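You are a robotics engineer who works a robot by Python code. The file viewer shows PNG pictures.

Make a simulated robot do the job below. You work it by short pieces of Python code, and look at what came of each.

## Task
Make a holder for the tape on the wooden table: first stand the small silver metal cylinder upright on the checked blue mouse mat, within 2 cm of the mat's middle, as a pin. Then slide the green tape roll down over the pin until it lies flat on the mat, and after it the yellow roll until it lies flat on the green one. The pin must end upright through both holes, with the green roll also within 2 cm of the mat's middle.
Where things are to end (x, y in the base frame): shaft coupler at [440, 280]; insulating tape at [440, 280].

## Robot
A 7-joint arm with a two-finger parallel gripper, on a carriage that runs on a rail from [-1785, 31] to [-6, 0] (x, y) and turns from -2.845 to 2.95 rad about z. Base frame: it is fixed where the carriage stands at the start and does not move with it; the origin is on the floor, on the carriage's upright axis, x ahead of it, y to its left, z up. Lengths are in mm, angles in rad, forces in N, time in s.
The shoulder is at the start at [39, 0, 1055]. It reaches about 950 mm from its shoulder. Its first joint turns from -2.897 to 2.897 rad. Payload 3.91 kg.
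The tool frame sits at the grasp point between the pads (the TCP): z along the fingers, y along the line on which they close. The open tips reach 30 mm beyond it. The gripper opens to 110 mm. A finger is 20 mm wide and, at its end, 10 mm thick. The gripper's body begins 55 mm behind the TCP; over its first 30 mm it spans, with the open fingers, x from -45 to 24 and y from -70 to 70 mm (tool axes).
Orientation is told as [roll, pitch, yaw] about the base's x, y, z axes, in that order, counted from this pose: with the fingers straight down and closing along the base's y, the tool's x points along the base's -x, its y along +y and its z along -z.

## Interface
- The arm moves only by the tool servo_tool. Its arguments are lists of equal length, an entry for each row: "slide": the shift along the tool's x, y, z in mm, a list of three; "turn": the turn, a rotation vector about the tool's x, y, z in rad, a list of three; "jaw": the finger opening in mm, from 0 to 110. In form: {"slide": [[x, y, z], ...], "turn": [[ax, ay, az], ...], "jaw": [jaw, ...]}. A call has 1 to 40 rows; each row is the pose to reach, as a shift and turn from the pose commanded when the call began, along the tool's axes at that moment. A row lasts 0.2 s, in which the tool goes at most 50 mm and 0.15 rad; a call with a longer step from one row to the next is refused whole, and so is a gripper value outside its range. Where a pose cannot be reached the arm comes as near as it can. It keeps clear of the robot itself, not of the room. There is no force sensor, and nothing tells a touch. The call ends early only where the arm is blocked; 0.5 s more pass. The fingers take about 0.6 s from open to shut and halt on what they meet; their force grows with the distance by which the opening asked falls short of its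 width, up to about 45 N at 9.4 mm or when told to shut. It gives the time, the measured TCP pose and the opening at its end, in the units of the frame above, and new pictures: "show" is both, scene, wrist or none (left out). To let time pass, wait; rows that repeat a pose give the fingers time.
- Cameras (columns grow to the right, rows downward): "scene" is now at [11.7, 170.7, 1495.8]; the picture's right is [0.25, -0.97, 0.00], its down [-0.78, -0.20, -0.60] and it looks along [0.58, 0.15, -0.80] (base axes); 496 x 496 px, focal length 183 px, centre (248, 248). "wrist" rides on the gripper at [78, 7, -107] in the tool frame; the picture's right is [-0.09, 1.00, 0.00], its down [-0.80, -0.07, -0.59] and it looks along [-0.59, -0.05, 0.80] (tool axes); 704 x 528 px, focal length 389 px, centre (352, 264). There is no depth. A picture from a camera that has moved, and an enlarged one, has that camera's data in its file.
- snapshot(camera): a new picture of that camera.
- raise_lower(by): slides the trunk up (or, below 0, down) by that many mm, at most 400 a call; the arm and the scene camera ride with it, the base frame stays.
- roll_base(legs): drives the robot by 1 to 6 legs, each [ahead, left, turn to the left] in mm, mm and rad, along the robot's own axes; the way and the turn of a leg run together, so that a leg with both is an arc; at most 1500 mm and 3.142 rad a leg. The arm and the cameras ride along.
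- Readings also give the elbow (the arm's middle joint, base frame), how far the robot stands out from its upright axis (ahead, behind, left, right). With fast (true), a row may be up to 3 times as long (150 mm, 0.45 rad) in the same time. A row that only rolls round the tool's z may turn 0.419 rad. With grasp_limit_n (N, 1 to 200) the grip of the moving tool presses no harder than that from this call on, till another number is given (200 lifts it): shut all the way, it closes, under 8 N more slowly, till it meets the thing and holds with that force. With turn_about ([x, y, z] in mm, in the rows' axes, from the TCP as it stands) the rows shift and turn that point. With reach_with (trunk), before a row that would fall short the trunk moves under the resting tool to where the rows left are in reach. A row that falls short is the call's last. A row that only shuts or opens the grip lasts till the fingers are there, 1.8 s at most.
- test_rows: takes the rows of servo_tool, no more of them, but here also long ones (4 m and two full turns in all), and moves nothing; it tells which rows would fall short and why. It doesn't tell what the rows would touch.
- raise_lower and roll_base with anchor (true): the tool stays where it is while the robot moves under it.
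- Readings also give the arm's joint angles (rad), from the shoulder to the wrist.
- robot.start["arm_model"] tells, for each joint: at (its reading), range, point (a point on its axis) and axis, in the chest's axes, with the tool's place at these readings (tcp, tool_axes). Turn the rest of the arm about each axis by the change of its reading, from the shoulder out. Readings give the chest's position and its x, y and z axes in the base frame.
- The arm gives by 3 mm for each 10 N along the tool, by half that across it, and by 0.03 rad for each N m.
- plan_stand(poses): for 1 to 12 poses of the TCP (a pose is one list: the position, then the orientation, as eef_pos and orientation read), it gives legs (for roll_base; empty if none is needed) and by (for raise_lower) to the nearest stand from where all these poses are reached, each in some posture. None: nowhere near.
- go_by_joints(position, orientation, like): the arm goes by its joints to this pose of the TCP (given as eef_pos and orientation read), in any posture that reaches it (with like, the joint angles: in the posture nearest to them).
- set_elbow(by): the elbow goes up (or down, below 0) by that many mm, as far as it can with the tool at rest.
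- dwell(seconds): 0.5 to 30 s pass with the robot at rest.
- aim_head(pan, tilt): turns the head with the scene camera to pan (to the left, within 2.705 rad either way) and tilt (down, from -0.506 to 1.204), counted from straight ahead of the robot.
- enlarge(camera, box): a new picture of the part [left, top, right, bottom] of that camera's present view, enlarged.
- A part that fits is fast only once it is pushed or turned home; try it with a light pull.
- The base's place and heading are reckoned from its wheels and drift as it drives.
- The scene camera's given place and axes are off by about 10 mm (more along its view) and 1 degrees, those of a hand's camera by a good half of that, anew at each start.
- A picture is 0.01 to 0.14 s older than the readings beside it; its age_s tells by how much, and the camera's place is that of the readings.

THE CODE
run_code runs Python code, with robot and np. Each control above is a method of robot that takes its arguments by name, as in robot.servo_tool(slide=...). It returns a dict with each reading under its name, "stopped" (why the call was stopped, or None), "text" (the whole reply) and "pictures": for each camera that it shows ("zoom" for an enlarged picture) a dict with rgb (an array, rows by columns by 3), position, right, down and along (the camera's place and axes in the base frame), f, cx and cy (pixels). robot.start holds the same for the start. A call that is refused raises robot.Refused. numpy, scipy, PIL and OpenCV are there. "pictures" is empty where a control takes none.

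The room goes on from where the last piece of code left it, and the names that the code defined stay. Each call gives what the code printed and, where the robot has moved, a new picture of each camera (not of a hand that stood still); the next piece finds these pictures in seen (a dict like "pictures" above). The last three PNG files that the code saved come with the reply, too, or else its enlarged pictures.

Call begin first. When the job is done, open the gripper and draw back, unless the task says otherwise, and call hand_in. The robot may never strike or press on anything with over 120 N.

Request:
begin()

```text
The code runs in /workdir/runs/start0.
time_s: 0.0
eef_pos: [418.4, -313.1, 1038.1]
orientation: [0.001, 0.0, 0.0]
opening: 109.9
joint angles: [0.569, 0.351, -0.148, 1.773, 0.061, 1.021, -0.74]
elbow: [174.2, -93.2, 1397.1]
trunk travel left (down, up): [-500.0, 90.0]
robot x, y, heading: [0.3, 0.9, 0.002]
stands out: [477.0, 1996.0, 261.0, 382.0]
chest position: [-1.4, -0.2, 1054.6]
chest axes: [[1.0, 0.0, 0.0], [0.0, 1.0, 0.0], [0.0, 0.0, 1.0]]
head pan, tilt: [0.253, 0.929]
at 0 s; pictures: scene, wrist
```

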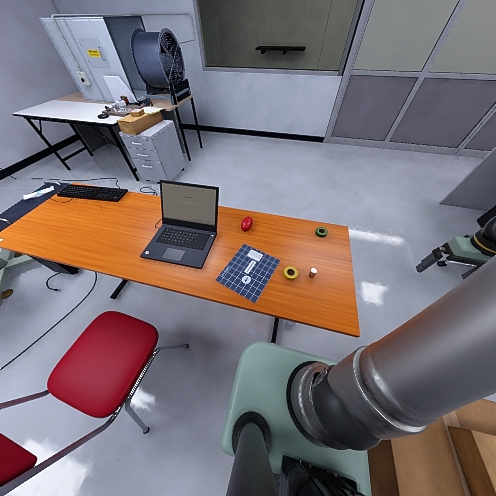

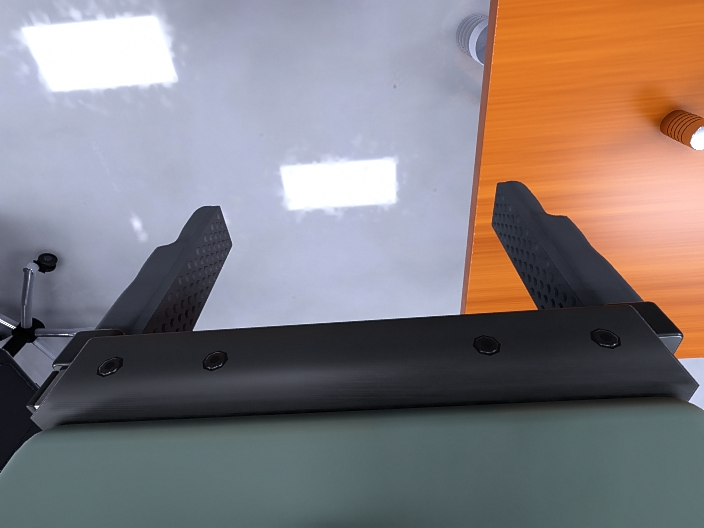

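```python
print(robot.start.keys())
for k,v in robot.start.items():
    if k not in ('pictures','text'): print(k,v)
for k,p in robot.start['pictures'].items():
    print(k,{a:b for a,b in p.items() if a!='rgb'})
r=robot.enlarge(camera='scene',box=[205,200,365,340])
r=robot.enlarge(camera='scene',box=[270,215,340,285])
```

```text
dict_keys(['stopped', 'text', 'time_s', 'eef_pos', 'orientation', 'opening', 'joint angles', 'elbow', 'trunk travel left (down, up)', 'robot x, y, heading', 'stands out', 'chest position', 'chest axes', 'head pan, tilt', 'pictures', 'arm_model'])
stopped None
time_s 0.0
eef_pos [418.4, -313.1, 1038.1]
orientation [0.001, 0.0, 0.0]
opening 109.9
joint angles [0.569, 0.351, -0.148, 1.773, 0.061, 1.021, -0.74]
elbow [174.2, -93.2, 1397.1]
trunk travel left (down, up) [-500.0, 90.0]
robot x, y, heading [0.3, 0.9, 0.002]
stands out [477.0, 1996.0, 261.0, 382.0]
chest position [-1.4, -0.2, 1054.6]
chest axes [[1.0, 0.0, 0.0], [0.0, 1.0, 0.0], [0.0, 0.0, 1.0]]
head pan, tilt [0.253, 0.929]
arm_model {'at': [0.56845, 0.35099, -0.14853, 1.77395, 0.06021, 1.02137, -0.73985], 'range': [[-2.86234, 2.86234], [-1.46608, 2.05949], [-2.56563, 2.56563], [0.03491, 2.56563], [-2.86234, 2.86234], [-2.00713, 2.00713], [-3.00197, 3.00197]], 'point': [[40.0, 0.0, -160.0], [40.0, 0.0, 0.0], [73.0, -21.1, 107.1], [176.7, -93.9, 344.0], [265.3, -171.7, 316.0], [419.6, -312.4, 188.1], [419.6, -312.4, 118.1]], 'axis': [[0.0, 0.0, -1.0], [0.5384, 0.8427, 0.0], [0.2897, -0.1851, 0.9391], [0.6495, 0.7586, -0.0509], [0.6301, -0.5745, -0.5224], [0.674, 0.7387, 0.0005], [0.0002, 0.0005, -1.0]], 'slides': [False, False, False, False, False, False, False], 'tcp': [419.6, -312.3, -16.9], 'tool_axes': [[-1.0, -0.0003, -0.0002], [-0.0003, 1.0, 0.0005], [0.0002, 0.0005, -1.0]]}
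scene {'position': array([  11.7,  170.7, 1495.8]), 'right': array([ 0.2501, -0.9682,  0.    ]), 'down': array([-0.7753, -0.2003, -0.599 ]), 'along': array([ 0.5799,  0.1498, -0.8008]), 'f': 183.1, 'cx': 248.0, 'cy': 248.0, 'age_s': 0.104}
wrist {'position': array([ 340.9, -305.4, 1144.1]), 'right': array([0.0854, 0.9963, 0.    ]), 'down': array([ 0.8003, -0.0686,  0.5956]), 'along': array([ 0.5935, -0.0508, -0.8032]), 'f': 388.6, 'cx': 352.0, 'cy': 264.0, 'age_s': 0.085}
at 0 s; pictures: 002_zoom.png, 003_zoom.png
```

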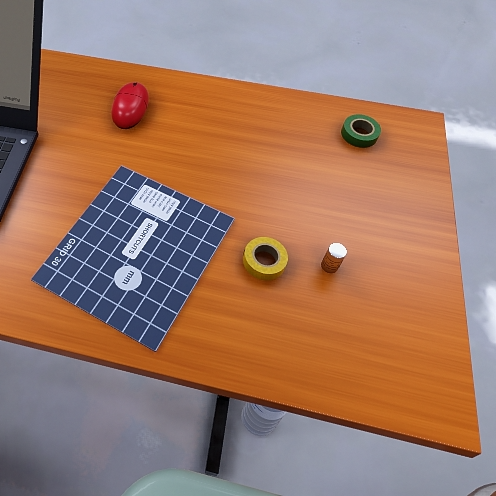

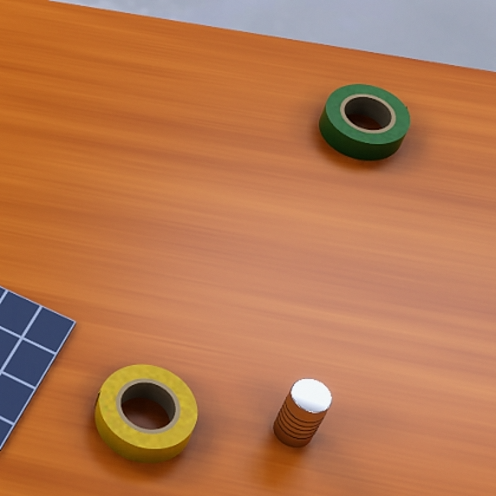

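```python
import numpy as np, cv2
from scipy.spatial.transform import Rotation as Rot
from PIL import Image
def ray(p,u,v):
    d=p['along']+p['right']*(u-p['cx'])/p['f']+p['down']*(v-p['cy'])/p['f']
    return np.array(p['position'],float),d/np.linalg.norm(d)
def onz(p,u,v,z):
    o,d=ray(p,u,v); return o+d*(z-o[2])/d[2]
def proj(p,X):
    X=np.asarray(X,float)-p['position']
    z=X@p['along']
    return np.stack([p['cx']+p['f']*(X@p['right'])/z,p['cy']+p['f']*(X@p['down'])/z],-1)
def tri(rays):
    A=np.zeros((3,3));b=np.zeros(3)
    for o,d in rays:
        M=np.eye(3)-np.outer(d,d);A+=M;b+=M@o
    X=np.linalg.solve(A,b)
    return X,[float(np.linalg.norm((np.eye(3)-np.outer(d,d))@(X-o))) for o,d in rays]
S0=robot.start['pictures']['scene'];W0=robot.start['pictures']['wrist']
print(tri([ray(S0,313.9,270.9),ray(W0,701,137)]))
for z in (720,740,760):
    print(z,'mat',onz(S0,248,272,z),'pin',onz(S0,311.7,276,z),'yel',onz(S0,290.7,273.5,z),'green',onz(S0,321.5,233,z))
```

```text
(array([476.59013551,  -7.5854722 , 796.57361674]), [6.3148501896482765, 6.314850189648344])
720 mat [433.67323757 279.70149764 720.        ] pin [488.40200866 -18.52460287 720.        ] yel [476.93188926  79.55286872 720.        ] green [779.32758386 -58.86883605 720.        ]
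740 mat [422.79483495 276.89145645 740.        ] pin [476.11270707 -13.64642286 740.        ] yel [464.93828551  81.9026272  740.        ] green [759.53826745 -52.95058815 740.        ]
760 mat [411.91643233 274.08141527 760.        ] pin [463.82340548  -8.76824284 760.        ] yel [452.94468177  84.25238567 760.        ] green [739.74895103 -47.03234025 760.        ]
at 0 s; pictures: none, as the robot has not moved
```

```python
R0=np.diag([-1.,1,-1])
def Rof(o): return Rot.from_euler('xyz',o).as_matrix()@R0
def oof(R): return Rot.from_matrix(R@R0).as_euler('xyz')
st={'p':np.array(robot.start['eef_pos'],float),'R':Rof(robot.start['orientation']),'jaw':110.,'last':robot.start}
views=[]
def rows_to(p,R,jaw,step=40.,astep=0.12,hold=0):
    p0,Ra=st['p'],st['R']
    d=Ra.T@(np.asarray(p,float)-p0); rv=Rot.from_matrix(Ra.T@R).as_rotvec()
    n=int(max(1,np.ceil(np.linalg.norm(d)/step),np.ceil(np.linalg.norm(rv)/astep)))
    ts=[(i+1)/n for i in range(n)]+[1.]*hold
    return dict(slide=[(d*t).tolist() for t in ts],turn=[(rv*t).tolist() for t in ts],jaw=[float(jaw)]*len(ts))
def rep(r):
    print('t',r['time_s'],'pos',r['eef_pos'],'ori',r['orientation'],'open',r['opening'],'stopped',r['stopped'])
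def move(p=None,o=None,jaw=None,step=40.,astep=0.12,hold=0,show='none',R=None,**kw):
    p=st['p'] if p is None else np.asarray(p,float)
    if R is None: R=st['R'] if o is None else Rof(o)
    jaw=st['jaw'] if jaw is None else jaw
    rows=rows_to(p,R,jaw,step,astep,hold)
    assert len(rows['jaw'])<=40,len(rows['jaw'])
    r=robot.servo_tool(show=show,**rows,**kw)
    st['last']=r;st['jaw']=jaw
    e=np.linalg.norm(np.array(r['eef_pos'])-p)
    if r['stopped'] or e>6:
        print('!!',r['text']); st['p']=np.array(r['eef_pos'],float); st['R']=Rof(r['orientation'])
        raise RuntimeError('fell short')
    st['p']=p.copy();st['R']=R.copy()
    rep(r)
    return r
def snap(name=None,cam='wrist'):
    r=robot.snapshot(camera=cam)
    p=r['pictures'][cam]
    l=r if 'eef_pos' in r else st['last']
    p['eef']=np.array(l['eef_pos'],float);p['R']=Rof(l['orientation'])
    if cam=='wrist': views.append(p); print('view',len(views)-1)
    if name: Image.fromarray(p['rgb']).save(name)
    return p
print(robot.test_rows(**rows_to([500,30,980],Rof([0,0,0]),110))['text'])
move([480,30,1000],[0,0,0])
p=snap()
print(st['last']['text'])
```

```text
every row is in reach
t 2.3 pos [481.5, 30.0, 998.8] ori [-0.001, 0.0, 0.0] open 109.9 stopped None
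view 0
time_s: 2.3
eef_pos: [481.5, 30.0, 998.8]
orientation: [-0.001, 0.0, 0.0]
opening: 109.9
joint angles: [-0.016, 0.29, 0.065, 1.986, -0.026, 0.867, 0.094]
elbow: [182.9, 4.9, 1409.4]
joints allow a turn about the tool's z of: [3.84, -4.014]
trunk travel left (down, up): [-500.0, 90.0]
robot x, y, heading: [0.3, 0.9, 0.002]
stands out: [531.0, 1996.0, 261.0, 209.0]
chest position: [-1.6, -0.4, 1054.6]
chest axes: [[1.0, -0.0001, 0.0002], [0.0001, 1.0, 0.0002], [-0.0002, -0.0002, 1.0]]
head pan, tilt: [0.253, 0.929]
at 2 s; pictures: scene, wrist
```

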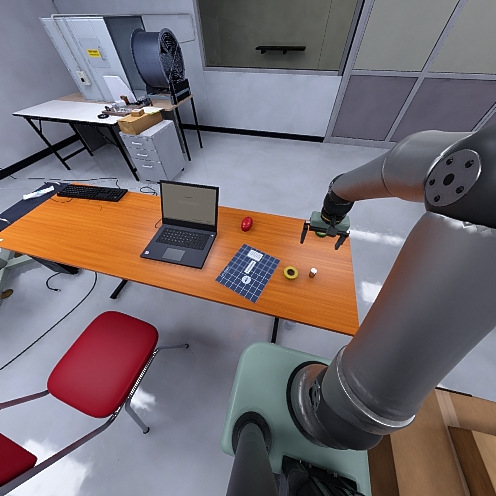

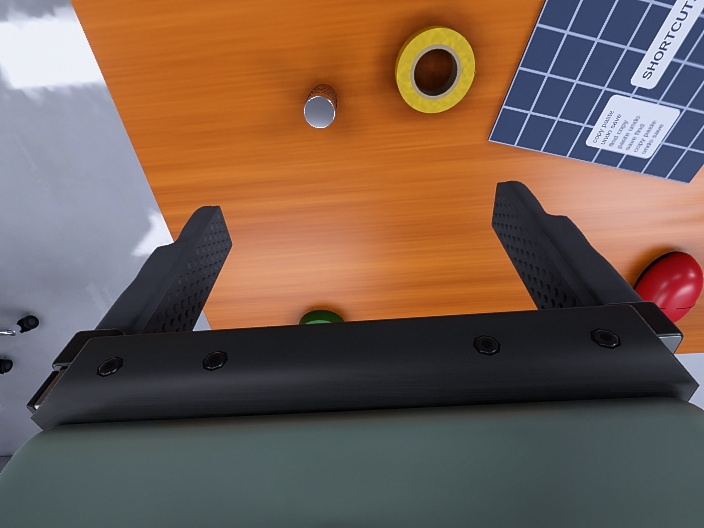

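```python
move([440,250,960],[0,0,0]); p=snap('v1.png')
move([400,270,900],[0,0,0]); p=snap('v2.png')
move([470,250,930],[0,0.35,0]); p=snap('v3.png')
```

```text
t 4.0 pos [439.6, 250.9, 960.1] ori [-0.001, 0.0, 0.0] open 109.9 stopped None
view 1
t 4.9 pos [399.7, 271.9, 899.8] ori [0.001, -0.002, 0.0] open 109.9 stopped None
view 2
t 6.0 pos [468.7, 250.9, 931.1] ori [-0.002, 0.348, 0.002] open 109.9 stopped None
view 3
at 6 s; pictures: scene, wrist, v1.png, v2.png, v3.png
```

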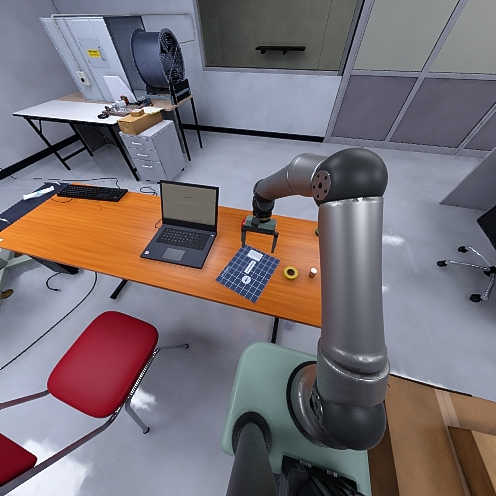

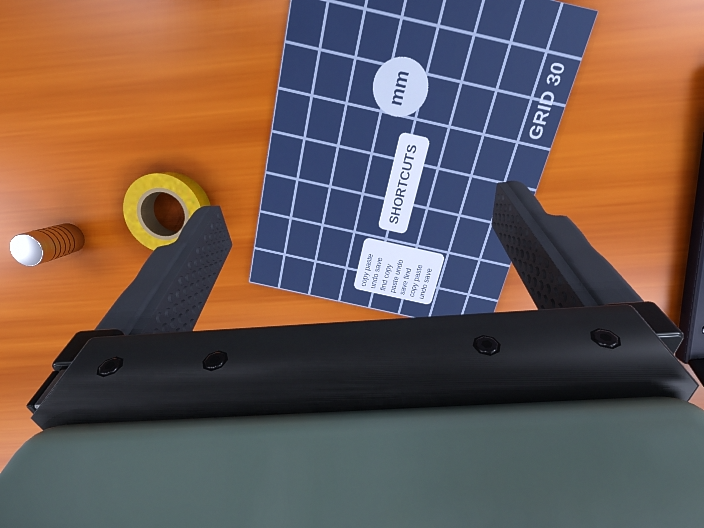

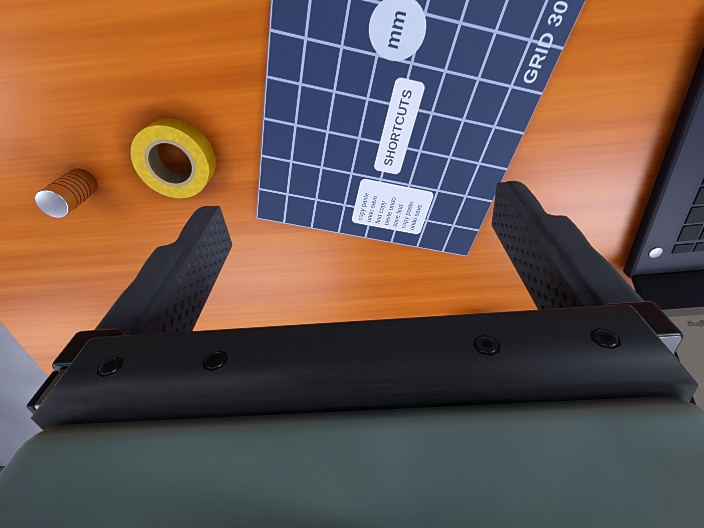

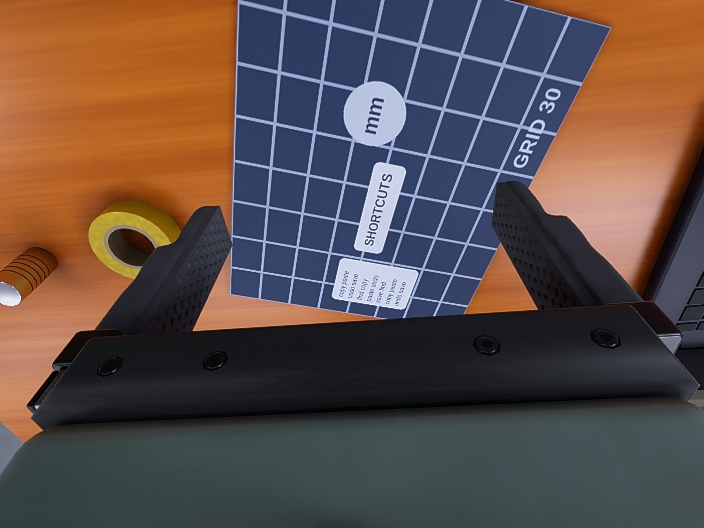

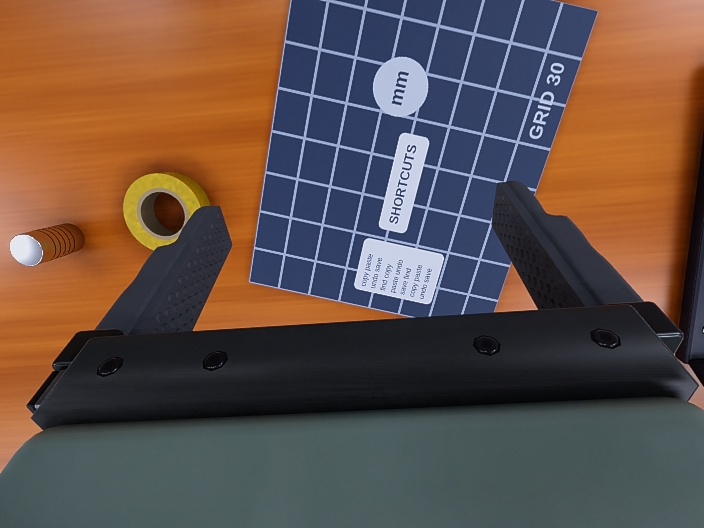

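```python
move([440,260,930],[0,0,0.8]); p=snap('v4.png')
move([440,270,920],[0,0,1.57]); p=snap('v5.png')
move([440,250,940],[0,0,-1.0]); p=snap('v6.png')
```

```text
t 8.1 pos [440.1, 261.9, 930.0] ori [-0.003, -0.001, 0.803] open 109.9 stopped None
view 4
t 10.0 pos [440.5, 269.9, 919.6] ori [-0.005, 0.002, 1.571] open 109.9 stopped None
view 5
t 14.9 pos [439.7, 250.2, 938.6] ori [-0.003, 0.0, -0.997] open 109.9 stopped None
view 6
at 15 s; pictures: scene, wrist, v4.png, v5.png, v6.png
```

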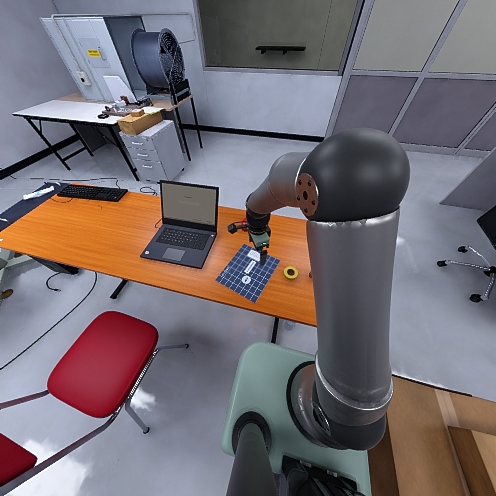

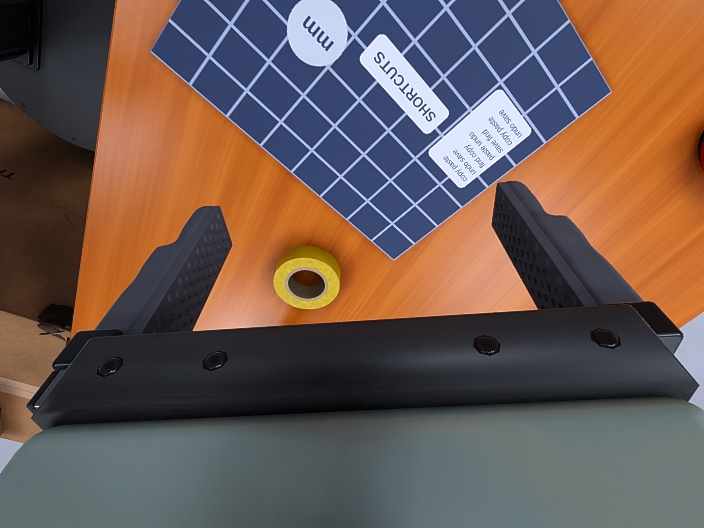

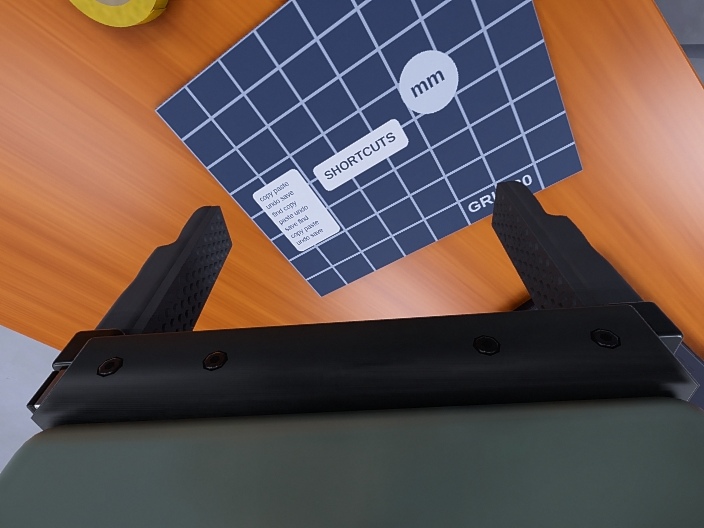

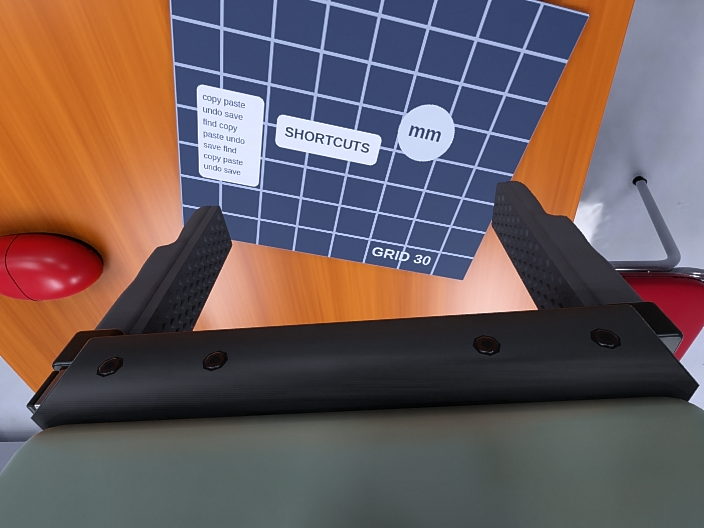

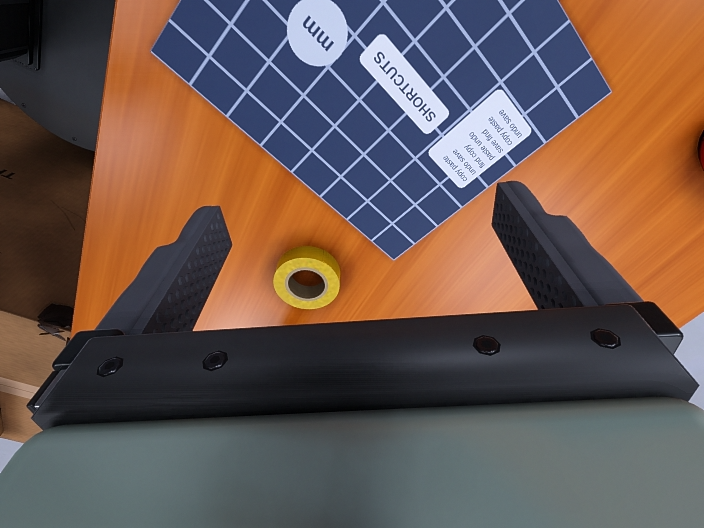

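```python
obs={'A':{0:(489,141),1:(257,218),2:(231,294),3:(249,283),4:(156,110),6:(394,260)},
'B':{0:(689,182),1:(467,255),4:(321,296),6:(611,92)},
'C':{2:(610,27),3:(597,11),4:(583,170),5:(463,280)},
'D':{5:(589,14),6:(151,51)}}
cor={}
for k,o in obs.items():
    X,e=tri([ray(views[i],*uv) for i,uv in o.items()]);cor[k]=X;print(k,X.round(1),np.round(e,1))
for i,p in enumerate(views):
    R=p['R'];print(i,(R.T@(p['position']-p['eef'])).round(1),(R.T@p['right']).round(4),(R.T@p['along']).round(4))
print(np.mean(list(cor.values()),0),np.linalg.norm(cor['A']-cor['B']),np.linalg.norm(cor['C']-cor['B']))
def rect(p,z,x0,x1,y0,y1,s=3):
    xs=np.arange(x1,x0,-1/s);ys=np.arange(y1,y0,-1/s)
    X,Y=np.meshgrid(xs,ys,indexing='ij')
    uv=proj(p,np.stack([X,Y,np.full_like(X,z)],-1)).astype(np.float32)
    return cv2.remap(p['rgb'],uv[...,0]-.5,uv[...,1]-.5,cv2.INTER_CUBIC)
z=np.mean([c[2] for c in cor.values()])
Image.fromarray(np.vstack([np.hstack([rect(views[i],z,270,590,120,440,1.5) for i in ii]) for ii in ((1,2,3),(4,5,6))])).save('r.png')
```

```text
A [534.1 153.  751.3] [1.3 1.8 0.5 1.1 3.9 3.6]
B [590.6 348.9 755.7] [1.  2.5 3.2 3. ]
C [356.5 416.6 759.6] [0.4 2.1 0.2 2.3]
D [302.  223.2 760.6] [3.4 3.4]
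0 [  79.3    7.3 -106.9] [-8.890e-02  9.961e-01  1.000e-04] [-0.5913 -0.0528  0.8047]
1 [  76.5    7.6 -108. ] [-8.860e-02  9.961e-01  2.000e-04] [-0.5925 -0.0529  0.8038]
2 [  77.5    5.9 -108.6] [-0.0893  0.996   0.0023] [-0.5905 -0.0548  0.8052]
3 [  77.6    7.6 -106.3] [-0.0879  0.9961 -0.0015] [-0.5935 -0.0512  0.8033]
4 [  77.1    6.2 -106.3] [-8.730e-02  9.962e-01  8.000e-04] [-0.5902 -0.0523  0.8056]
5 [  76.9    7.7 -107.4] [-0.0871  0.9962 -0.0022] [-0.5937 -0.0502  0.8031]
6 [  78.3    7.4 -107.6] [-8.870e-02  9.961e-01 -8.000e-04] [-0.5914 -0.052   0.8047]
[445.80592028 285.42528866 756.80333551] 203.99416450324114 243.74422174252163
at 15 s; pictures: r.png
```

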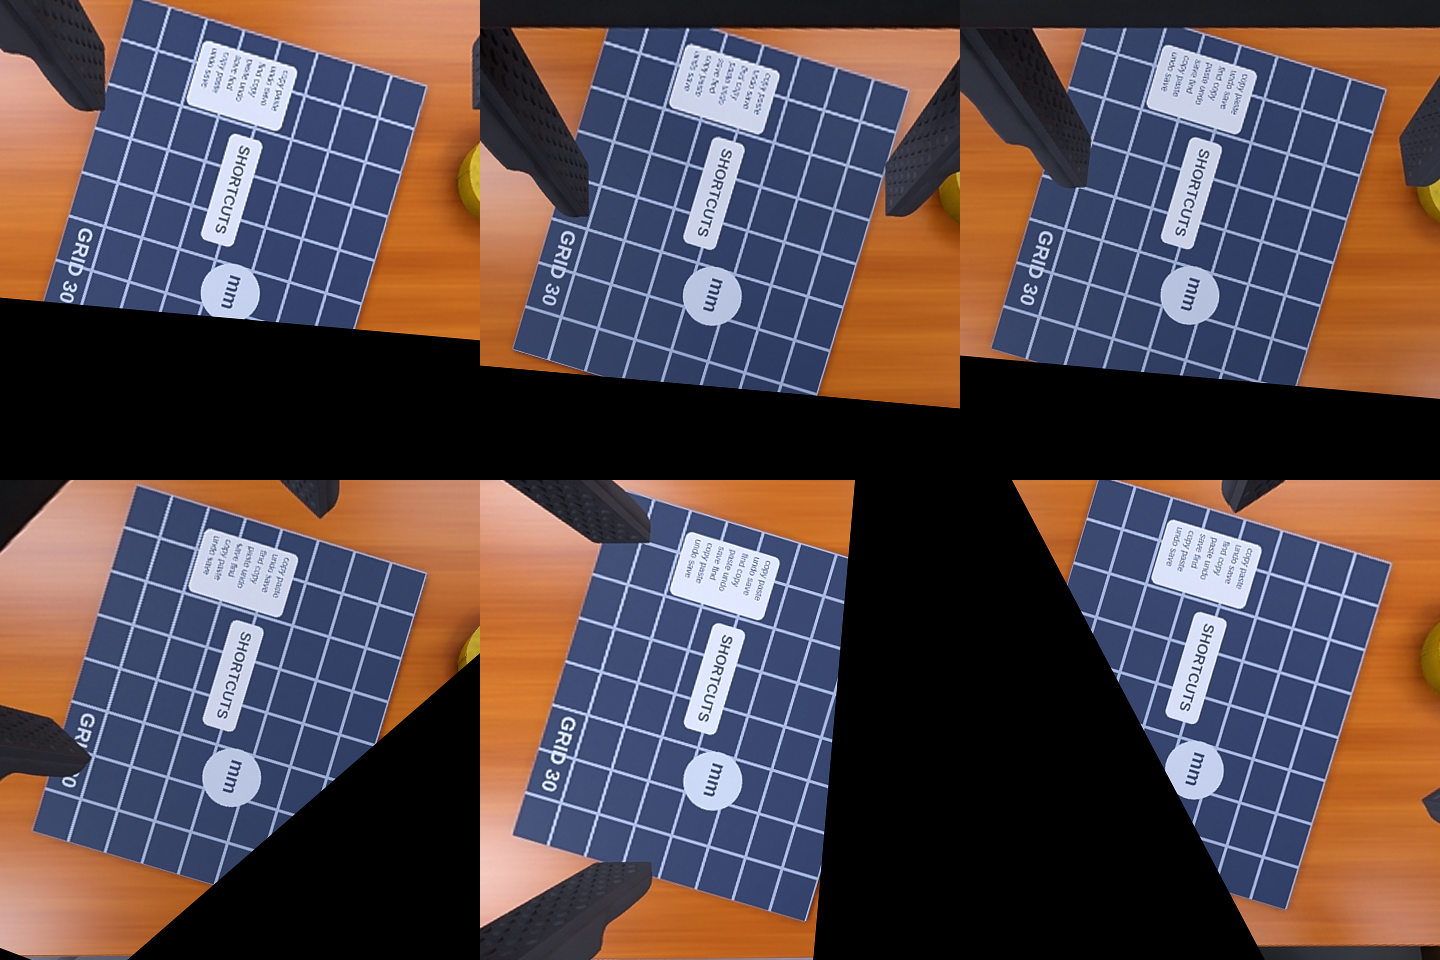

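```python
from scipy.optimize import least_squares
import scipy.ndimage as ndi
def matpt(m,a,b):
    # m: cx,cy,z,theta,L,W ; a,b in -4..4
    a=np.asarray(a,float);b=np.asarray(b,float)
    c,s=np.cos(m[3]),np.sin(m[3]);x=a*m[4]/8;y=b*m[5]/8
    return np.stack([m[0]+c*x-s*y,m[1]+s*x+c*y,np.full_like(x,m[2])],-1)
d=cor['A']-cor['D']
m0=np.array([445.8,285.4,756.8,np.arctan2(d[1],d[0]),243,204])
def crosses(p,m):
    N=60
    g=np.arange(-5*N,5*N+1)/N
    A,B=np.meshgrid(g,g,indexing='ij')
    uv=proj(p,matpt(m,A,B)).astype(np.float32)
    im=cv2.remap(p['rgb'],uv[...,0]-.5,uv[...,1]-.5,cv2.INTER_CUBIC)[...,1].astype(np.float32)
    T=np.zeros((41,41),np.float32);T[19:22,:]=1;T[:,19:22]=1;T=cv2.GaussianBlur(T,(0,0),1.2)
    C=cv2.matchTemplate(im,T,cv2.TM_CCOEFF_NORMED)
    out=[]
    for a in range(-3,4):
        for b in range(-3,4):
            i0=(a+5)*N-20;j0=(b+5)*N-20
            w=C[i0-22:i0+23,j0-22:j0+23]
            i,j=np.unravel_index(w.argmax(),w.shape)
            if w[i,j]<0.85 or min(i,j)==0 or max(i,j)==44: continue
            di=0.5*(w[i-1,j]-w[i+1,j])/(w[i-1,j]-2*w[i,j]+w[i+1,j]);dj=0.5*(w[i,j-1]-w[i,j+1])/(w[i,j-1]-2*w[i,j]+w[i,j+1])
            q=proj(p,matpt(m,a+(i+di-22)/N,b+(j+dj-22)/N))
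            if 8<q[0]<696 and 8<q[1]<520: out.append((a,b,q[0],q[1]))
    return np.array(out)
CR={i:crosses(views[i],m0) for i in range(7)}
for i,c in CR.items():
    H,_=cv2.findHomography(c[:,:2],c[:,2:],0)
    e=cv2.perspectiveTransform(c[None,:,:2],H)[0]-c[:,2:]
    print(i,len(c),np.sqrt((e**2).mean()).round(3),np.abs(e).max().round(2))
def Cm(p): return np.stack([p['right'],p['down'],p['along']],1)
def corr(p,x,dx=None):
    C=Cm(p);U,_,Vt=np.linalg.svd(C);C=U@Vt
    pos=p['position']+C@x[:3];C2=C@Rot.from_rotvec(x[3:6]).as_matrix()
    if dx is not None:
        pos=pos+dx[:3];C2=Rot.from_rotvec(dx[3:]).as_matrix()@C2
    q=dict(p);q.update(position=pos,right=C2[:,0],down=C2[:,1],along=C2[:,2]);
    return q
def res(x,ids):
    r=[]
    for n,i in enumerate(ids):
        dx=x[12+6*n:18+6*n];c=CR[i]
        q=corr(views[i],x[:6],dx)
        r+=list(((proj(q,matpt(x[6:12],c[:,0],c[:,1]))-c[:,2:])/0.2).ravel())
        r+=list(dx[:3]/0.6)+list(dx[3:]/0.0015)
    r+=list(x[:3]/5)+list(x[3:6]/0.012)
    return np.array(r)
ids=list(range(7))
sol=least_squares(res,np.r_[np.zeros(6),m0,np.zeros(42)],args=(ids,),x_scale='jac')
x=sol.x;cov=np.linalg.inv(sol.jac.T@sol.jac)
np.set_printoptions(suppress=True,linewidth=150)
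print(x[:12].round(4));print(np.sqrt(np.diag(cov))[:12].round(4));print(x[12:].reshape(-1,6).round(4));print(np.sqrt((sol.fun**2).mean()))
HE=x[:6].copy();MAT=x[6:12].copy()
```

```text
0 11 0.04 0.11
1 27 0.096 0.23
2 33 0.106 0.29
3 30 0.107 0.26
4 31 0.101 0.27
5 31 0.109 0.25
6 24 0.092 0.22
[ -0.0583   4.0818  -7.2467   0.0086  -0.0124   0.0032 443.9191 284.9985 755.805   -0.3011 249.8987 210.0068]
[0.4682 1.2336 1.7906 0.0009 0.0019 0.0027 0.4241 0.4258 2.0963 0.0032 0.7811 0.6591]
[[ 0.6085  0.338  -0.3486 -0.0001 -0.0008  0.0004]
 [-0.1649 -0.1737 -0.3193 -0.0009  0.0012 -0.    ]
 [-0.0358  1.0606 -1.1086  0.0008  0.0001  0.0018]
 [ 0.4079 -0.7323  0.3214  0.0002  0.001  -0.0017]
 [-0.35   -0.1766  1.0685  0.0016  0.0001  0.0001]
 [ 0.0774 -0.1595 -0.0621  0.     -0.0003 -0.0008]
 [-0.543  -0.1567  0.4488 -0.001   0.0013 -0.    ]]
0.5659111488739796
at 15 s; pictures: none, as the robot has not moved
```

```python
move([500,100,940],[0,0,0])
move([740,-45,880],[0,0,0]); p=snap('v7.png')
move([745,-45,860],[0,0,0.9]); p=snap('v8.png')
move([470,30,880],[0,0,0]); p=snap('v9.png')
```

```text
t 17.1 pos [499.4, 100.9, 940.1] ori [0.003, 0.002, 0.004] open 109.9 stopped None
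t 19.1 pos [740.4, -44.2, 878.9] ori [0.004, 0.003, -0.001] open 109.9 stopped None
view 7
t 21.0 pos [744.3, -43.9, 858.9] ori [0.002, 0.007, 0.903] open 109.9 stopped None
view 8
t 23.1 pos [469.8, 30.8, 881.7] ori [-0.002, -0.003, 0.001] open 109.9 stopped None
view 9
at 23 s; pictures: scene, wrist, v7.png, v8.png, v9.png
```

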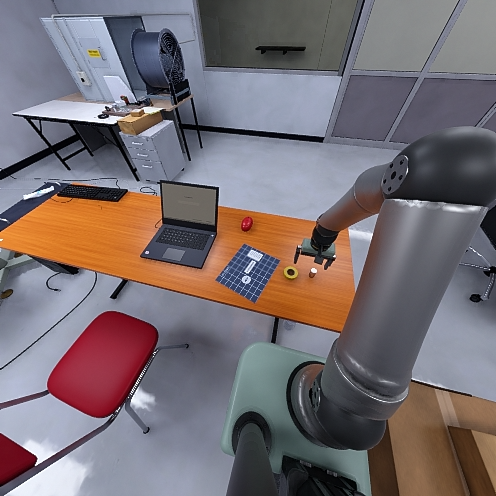

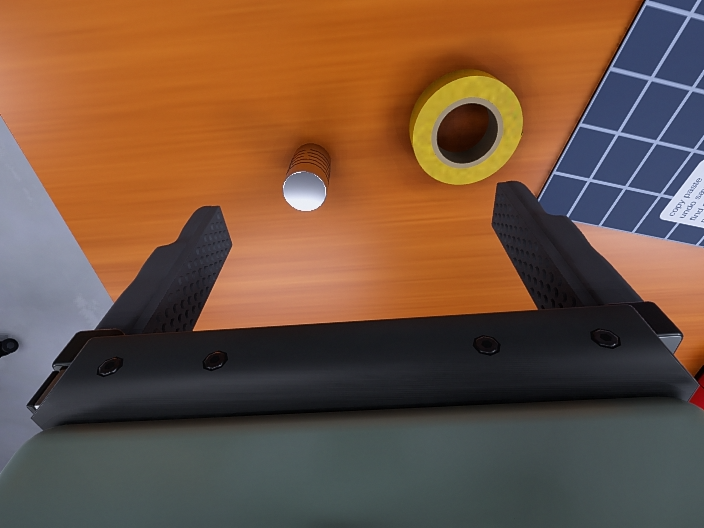

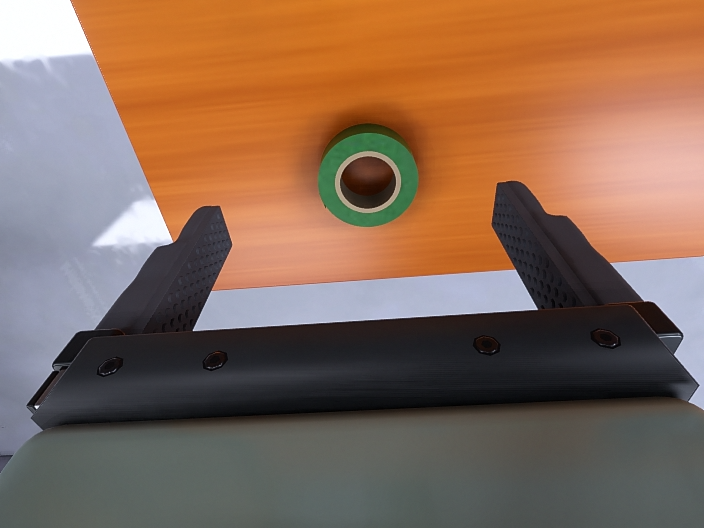

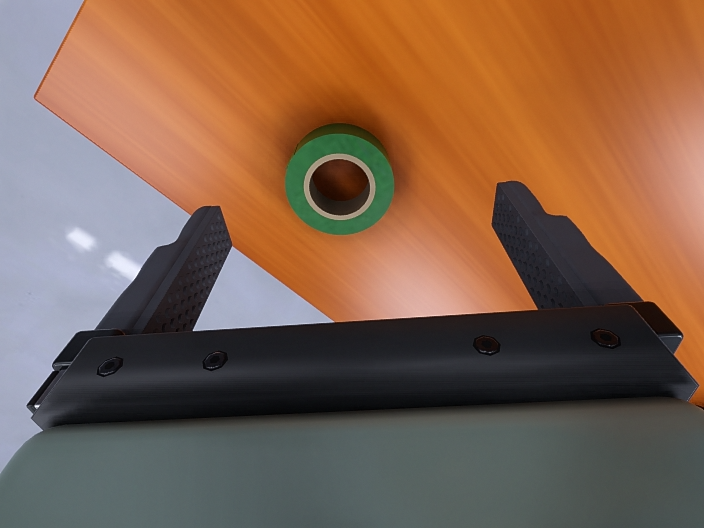

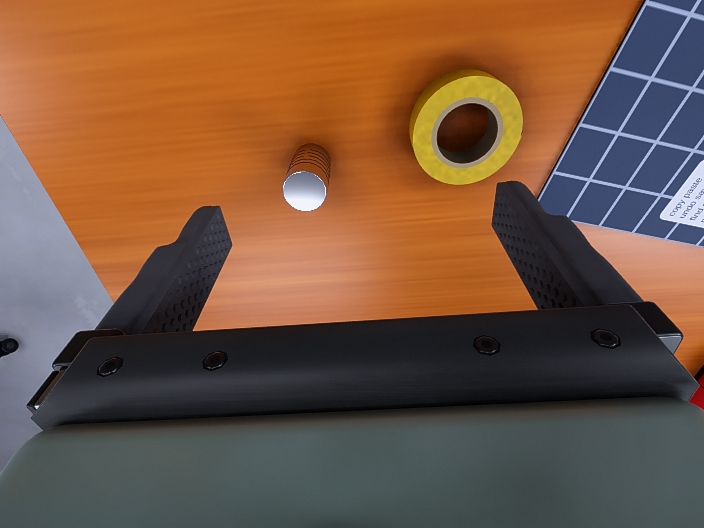

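```python
def cv(i): 
    p=views[i] if isinstance(i,int) else i
    return corr(p,HE)
def circ(c,r,n=72,a0=0,a1=2*np.pi):
    a=np.linspace(a0,a1,n,endpoint=False);return np.stack([c[0]+r*np.cos(a),c[1]+r*np.sin(a),np.full(n,c[2])],1)
def edgepts(p,c,r,w=3.0,n=72,thr=6,feat=None):
    # strongest colour edge along the normal of the projected circle
    uv=proj(p,circ(c,r,n));t=np.roll(uv,-1,0)-np.roll(uv,1,0);t/=np.linalg.norm(t,axis=1)[:,None];nn=np.stack([t[:,1],-t[:,0]],1)
    s=np.arange(-w,w+.01,.25);P=uv[:,None]+nn[:,None]*s[None,:,None]
    im=cv2.GaussianBlur(p['rgb'].astype(np.float32),(0,0),0.7)
    V=np.stack([ndi.map_coordinates(im[...,k],[P[...,1]-.5,P[...,0]-.5],order=3,mode='nearest') for k in range(3)],-1)
    G=np.linalg.norm(np.gradient(V,.25,axis=1),axis=2);j=G.argmax(1)
    ok=(G.max(1)>thr)&(j>0)&(j<len(s)-1)
    return P[np.arange(n),j][ok]
def fitc(ps,c,rs,fixz=False,fixr=False,ws=(4,2.5,1.5)):
    x=np.r_[c,rs].astype(float);x0=x.copy()
    for w in ws:
        E=[(p,k,edgepts(p,x[:3],x[3+k],w)) for p in ps for k in range(len(rs))]
        def f(x):
            r=[]
            for p,k,e in E:
                if len(e)==0: continue
                d=p['along']+np.outer((e[:,0]-p['cx'])/p['f'],p['right'])+np.outer((e[:,1]-p['cy'])/p['f'],p['down'])
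                Q=p['position']+d*((x[2]-p['position'][2])/d[:,2])[:,None]
                r+=list(np.hypot(Q[:,0]-x[0],Q[:,1]-x[1])-x[3+k])
            if fixz: r.append((x[2]-x0[2])*300)
            if fixr: r+=list((x[3:]-x0[3:])*300)
            return np.array(r)
        s=least_squares(f,x,loss='soft_l1',f_scale=0.4);x=s.x
    return x,float(np.median(np.abs(s.fun))),len(s.fun)
def overlay(p,curves,box=None,s=3,pts=()):
    im=p['rgb']
    if box is None:
        uv=np.vstack([proj(p,c) for c in curves]);m=uv.mean(0);box=[int(m[0]-80),int(m[1]-80),int(m[0]+80),int(m[1]+80)]
    I=np.array(Image.fromarray(im).crop(box).resize(((box[2]-box[0])*s,(box[3]-box[1])*s),Image.BICUBIC))
    for c in curves:
        for u in proj(p,c):
            cv2.circle(I,(int((u[0]-box[0])*s),int((u[1]-box[1])*s)),1,(255,0,255),-1)
    return I
pt,e=tri([ray(cv(0),320,112),ray(cv(1),51.5,204),ray(cv(3),26,249.5),ray(cv(9),304.5,191)]);print(pt,e)
yt,e=tri([ray(cv(0),435,72),ray(cv(1),168,163),ray(cv(6),306,285),ray(cv(9),467,133)]);print(yt,e)
gt,e=tri([ray(cv(7),368,182),ray(cv(8),340,187)]);print(gt,e)
PIN=fitc([cv(i) for i in (0,1,3,9)],pt,[12]);print(PIN)
YEL=fitc([cv(i) for i in (0,1,6,9)],yt,[16,19,32]);print(YEL)
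GRN=fitc([cv(i) for i in (7,8)],[*onz(cv(7),368,181,YEL[0][2])],[16,19,30],fixz=True);print(GRN)
def cs(x,zb=None):
    out=[circ(x[:3],r,36) for r in x[3:]]
    if zb: out.append(circ([x[0],x[1],zb],x[-1],36))
    return out
Image.fromarray(np.vstack([np.hstack([overlay(cv(i),cs(PIN[0],753)) for i in (1,3,9)]),np.hstack([overlay(cv(i),cs(YEL[0],753)) for i in (1,9)]+[overlay(cv(7),cs(GRN[0],753))])])).save('o.png')
```

```text
[481.50056494   1.95198698 798.31574992] [1.4022794738630966, 0.23756767271739934, 0.39084783161446995, 1.395702443532397]
[466.60828808  95.09122801 772.04655329] [1.5475116077868574, 0.8041975208450725, 1.0846286129114362, 1.1295211038059378]
[762.52967252 -38.86049785 770.34135434] [0.24702480305332375, 0.2470248030532089]
(array([482.2374766 ,   1.54125702, 797.27018124,  12.25785238]), 0.22198903274896598, 212)
(array([467.7851094 ,  95.48046585, 770.92442514,  17.17749483,  17.18562827,  31.10844866]), 0.20908495501196533, 594)
(array([763.20917741, -38.72676737, 770.92449081,  17.26515207,  17.26807338,  31.01785584]), 0.2128661718198135, 432)
Traceback (most recent call last):
  File "code9", line 51, in <module>
    Image.fromarray(np.vstack([np.hstack([overlay(cv(i),cs(PIN[0],753)) for i in (1,3,9)]),np.hstack([overlay(cv(i),cs(YEL[0],753)) for i in (1,9)]+[overlay(cv(7),cs(GRN[0],753))])])).save('o.png')
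                    ~~~~~~~~~^^^^^^^^^^^^^^^^^^^^^^^^^^^^^^^^^^^^^^^^^^^^^^^^^^^^^^^^^^^^^^^^^^^^^^^^^^^^^^^^^^^^^^^^^^^^^^^^^^^^^^^^^^^^^^^^^^^^^^^^^^^^^^^^^^^^^^^^^^^^^^^^^^^^^^^^^
ValueError: all the input array dimensions except for the concatenation axis must match exactly, but along dimension 1, the array at index 0 has size 1434 and the array at index 1 has size 1440
at 23 s; pictures: none, as the robot has not moved
```

```python
def overlay(p,curves,box=None,s=3,h=80):
    im=p['rgb']
    if box is None:
        uv=np.vstack([proj(p,c) for c in curves]);m=uv.mean(0).astype(int);box=[m[0]-h,m[1]-h,m[0]+h,m[1]+h]
    I=np.array(Image.fromarray(im).crop(box).resize(((box[2]-box[0])*s,(box[3]-box[1])*s),Image.BICUBIC))
    for c in curves:
        for u in proj(p,c):
            cv2.circle(I,(int((u[0]-box[0])*s),int((u[1]-box[1])*s)),1,(255,0,255),-1)
    return I
YEL=fitc([cv(i) for i in (0,1,6,9)],YEL[0][:3],[17,20,31],ws=(1.5,1.5));print(YEL)
GRN=fitc([cv(i) for i in (7,8)],GRN[0][:3],[17,20,31],fixz=True,ws=(2,1.5));print(GRN)
Image.fromarray(np.vstack([np.hstack([overlay(cv(i),cs(PIN[0],753)) for i in (1,3,9)]),np.hstack([overlay(cv(i),cs(YEL[0],753)) for i in (1,9)]+[overlay(cv(7),cs(GRN[0],753))])])).save('o.png')
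# finger tips
def toolcam():
    P=[];Cs=[]
    for v in views:
        q=cv(v);P.append(v['R'].T@(q['position']-v['eef']));Cs.append(v['R'].T@Cm(q))
    C=np.mean(Cs,0);U,_,Vt=np.linalg.svd(C);C=U@Vt
    return dict(position=np.mean(P,0),right=C[:,0],down=C[:,1],along=C[:,2],f=views[0]['f'],cx=352.,cy=264.)
TC=toolcam();print(TC)
tc=dict(TC,rgb=views[9]['rgb'])
def fing(sg,o=55):
    return np.array([[x,sg*y,z] for x in(-10,10) for y in (o,) for z in (30,20,10,0,-10,-20)]+[[x,sg*(o+10),30] for x in (-10,10)],float)
Image.fromarray(np.hstack([overlay(tc,[fing(-1)],box=[120,170,280,350],s=4),overlay(tc,[fing(1)],box=[460,170,620,350],s=4)])).save('f.png')
```

```text
(array([467.86277852,  95.35994404, 770.74300946,  17.17931662,  20.37696984,  31.12117705]), 0.18932903376666843, 583)
(array([763.22041183, -38.72327256, 770.92455792,  17.27016092,  20.44644126,  31.0140112 ]), 0.19410656554731354, 432)
{'position': array([  78.43478728,    7.08776365, -115.60817935]), 'right': array([-0.09763163,  0.99518985,  0.00807682]), 'down': array([-0.80580739, -0.07428448, -0.58750001]), 'along': array([-0.58407406, -0.06386695,  0.80918385]), 'f': 388.6, 'cx': 352.0, 'cy': 264.0}
at 23 s; pictures: o.png, f.png
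```

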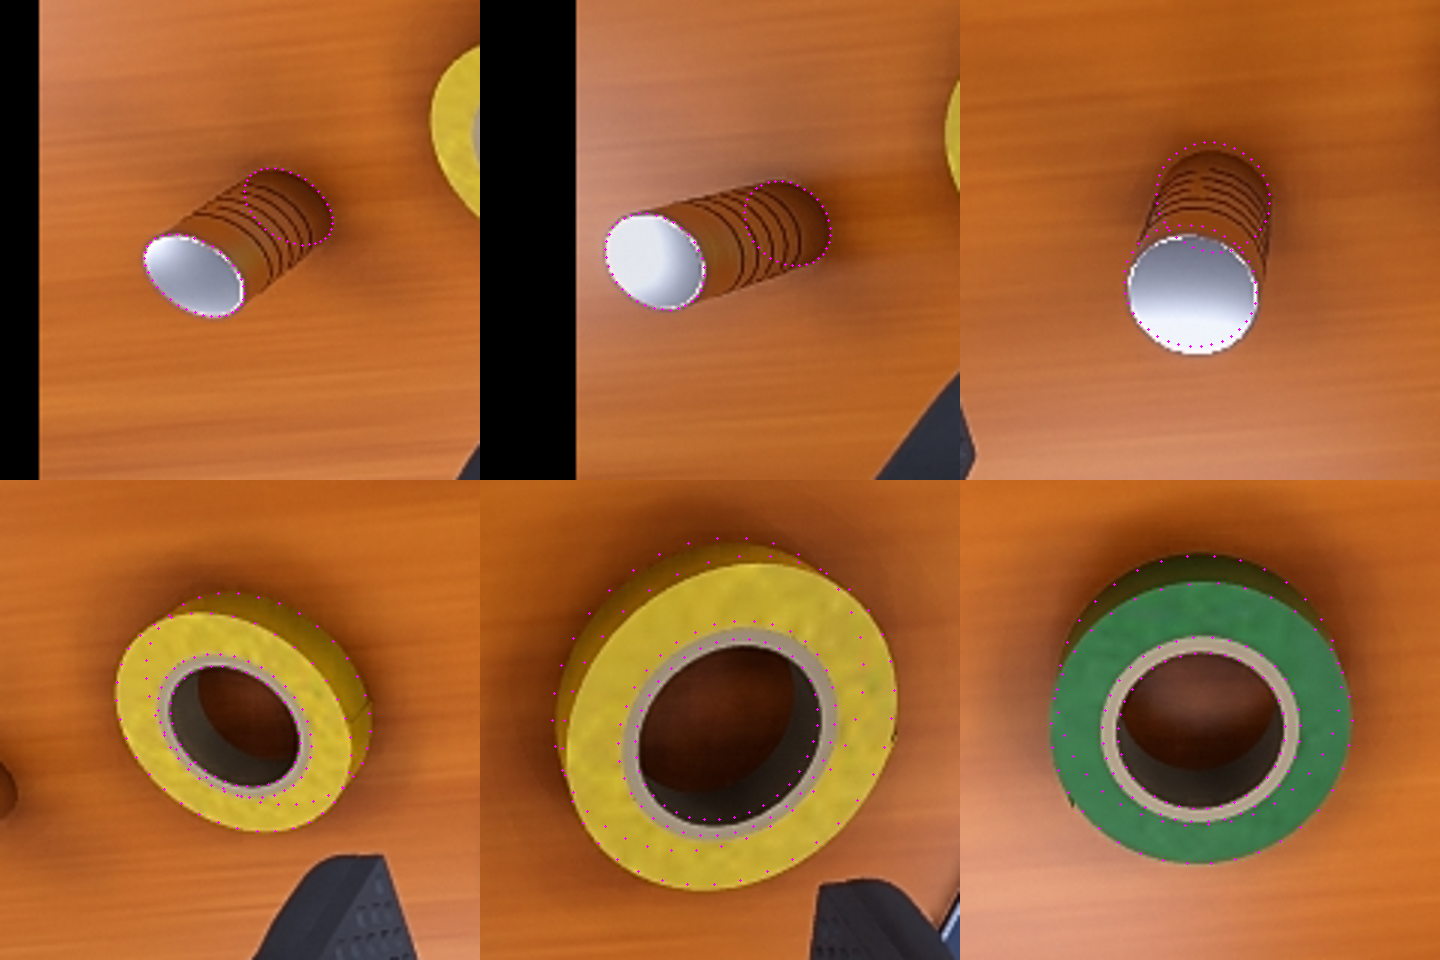

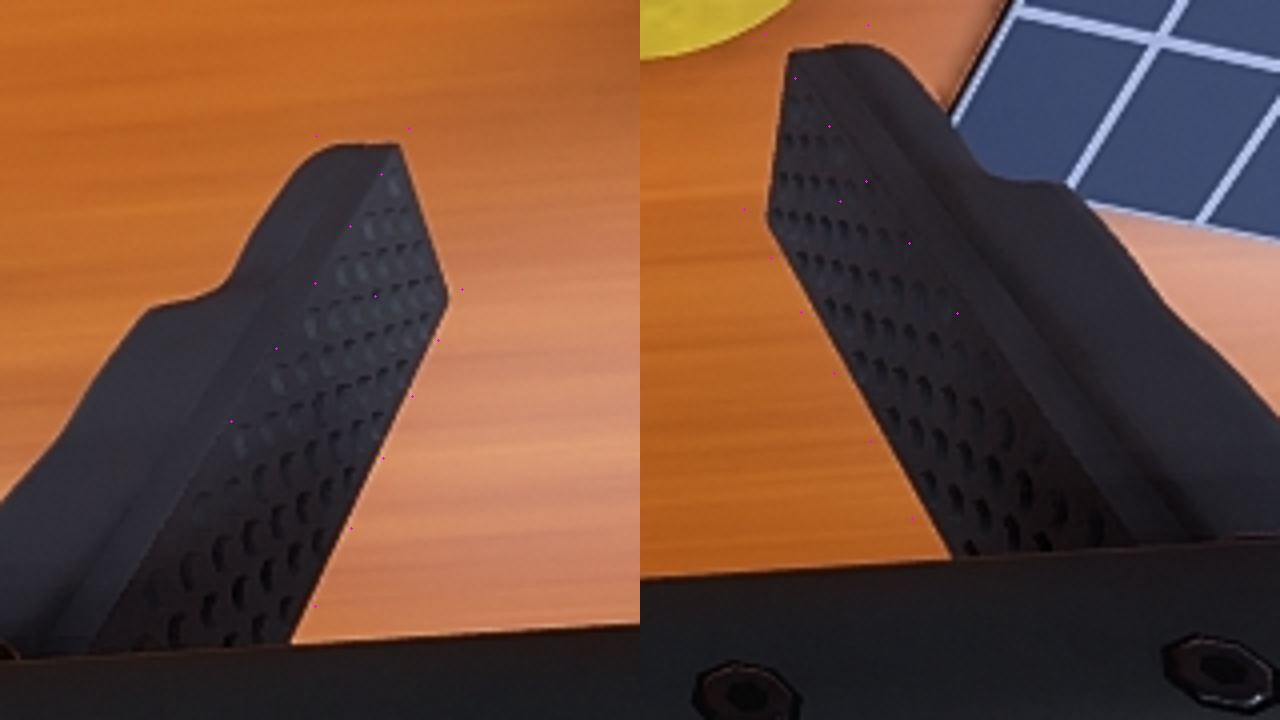

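```python
move([450,200,920],[0,0,0])
move([460,280,880],[0,0.75,0]); p=snap()
move([440,260,890],[0.6,0.2,0]); p=snap('v11.png')
move([440,270,890],[-0.55,0.2,0]); p=snap('v12.png')
move([380,280,860],[0,-0.3,0]); p=snap('v13.png')
move([440,280,900],[0,0,0]); p=snap()
```

```text
t 24.6 pos [449.0, 200.1, 919.0] ori [-0.002, 0.0, 0.006] open 109.9 stopped None
t 26.4 pos [460.7, 279.1, 880.8] ori [0.001, 0.753, 0.005] open 109.9 stopped None
view 10
t 28.2 pos [440.2, 260.8, 889.5] ori [0.601, 0.198, 0.001] open 109.9 stopped None
view 11
t 30.6 pos [440.4, 270.7, 890.9] ori [-0.548, 0.199, 0.0] open 109.9 stopped None
view 12
t 32.4 pos [381.4, 281.5, 860.6] ori [-0.002, -0.303, -0.002] open 109.9 stopped None
view 13
t 33.5 pos [440.8, 279.7, 899.3] ori [-0.003, -0.002, 0.002] open 109.9 stopped None
view 14
at 34 s; pictures: scene, wrist, v11.png, v12.png, v13.png
```

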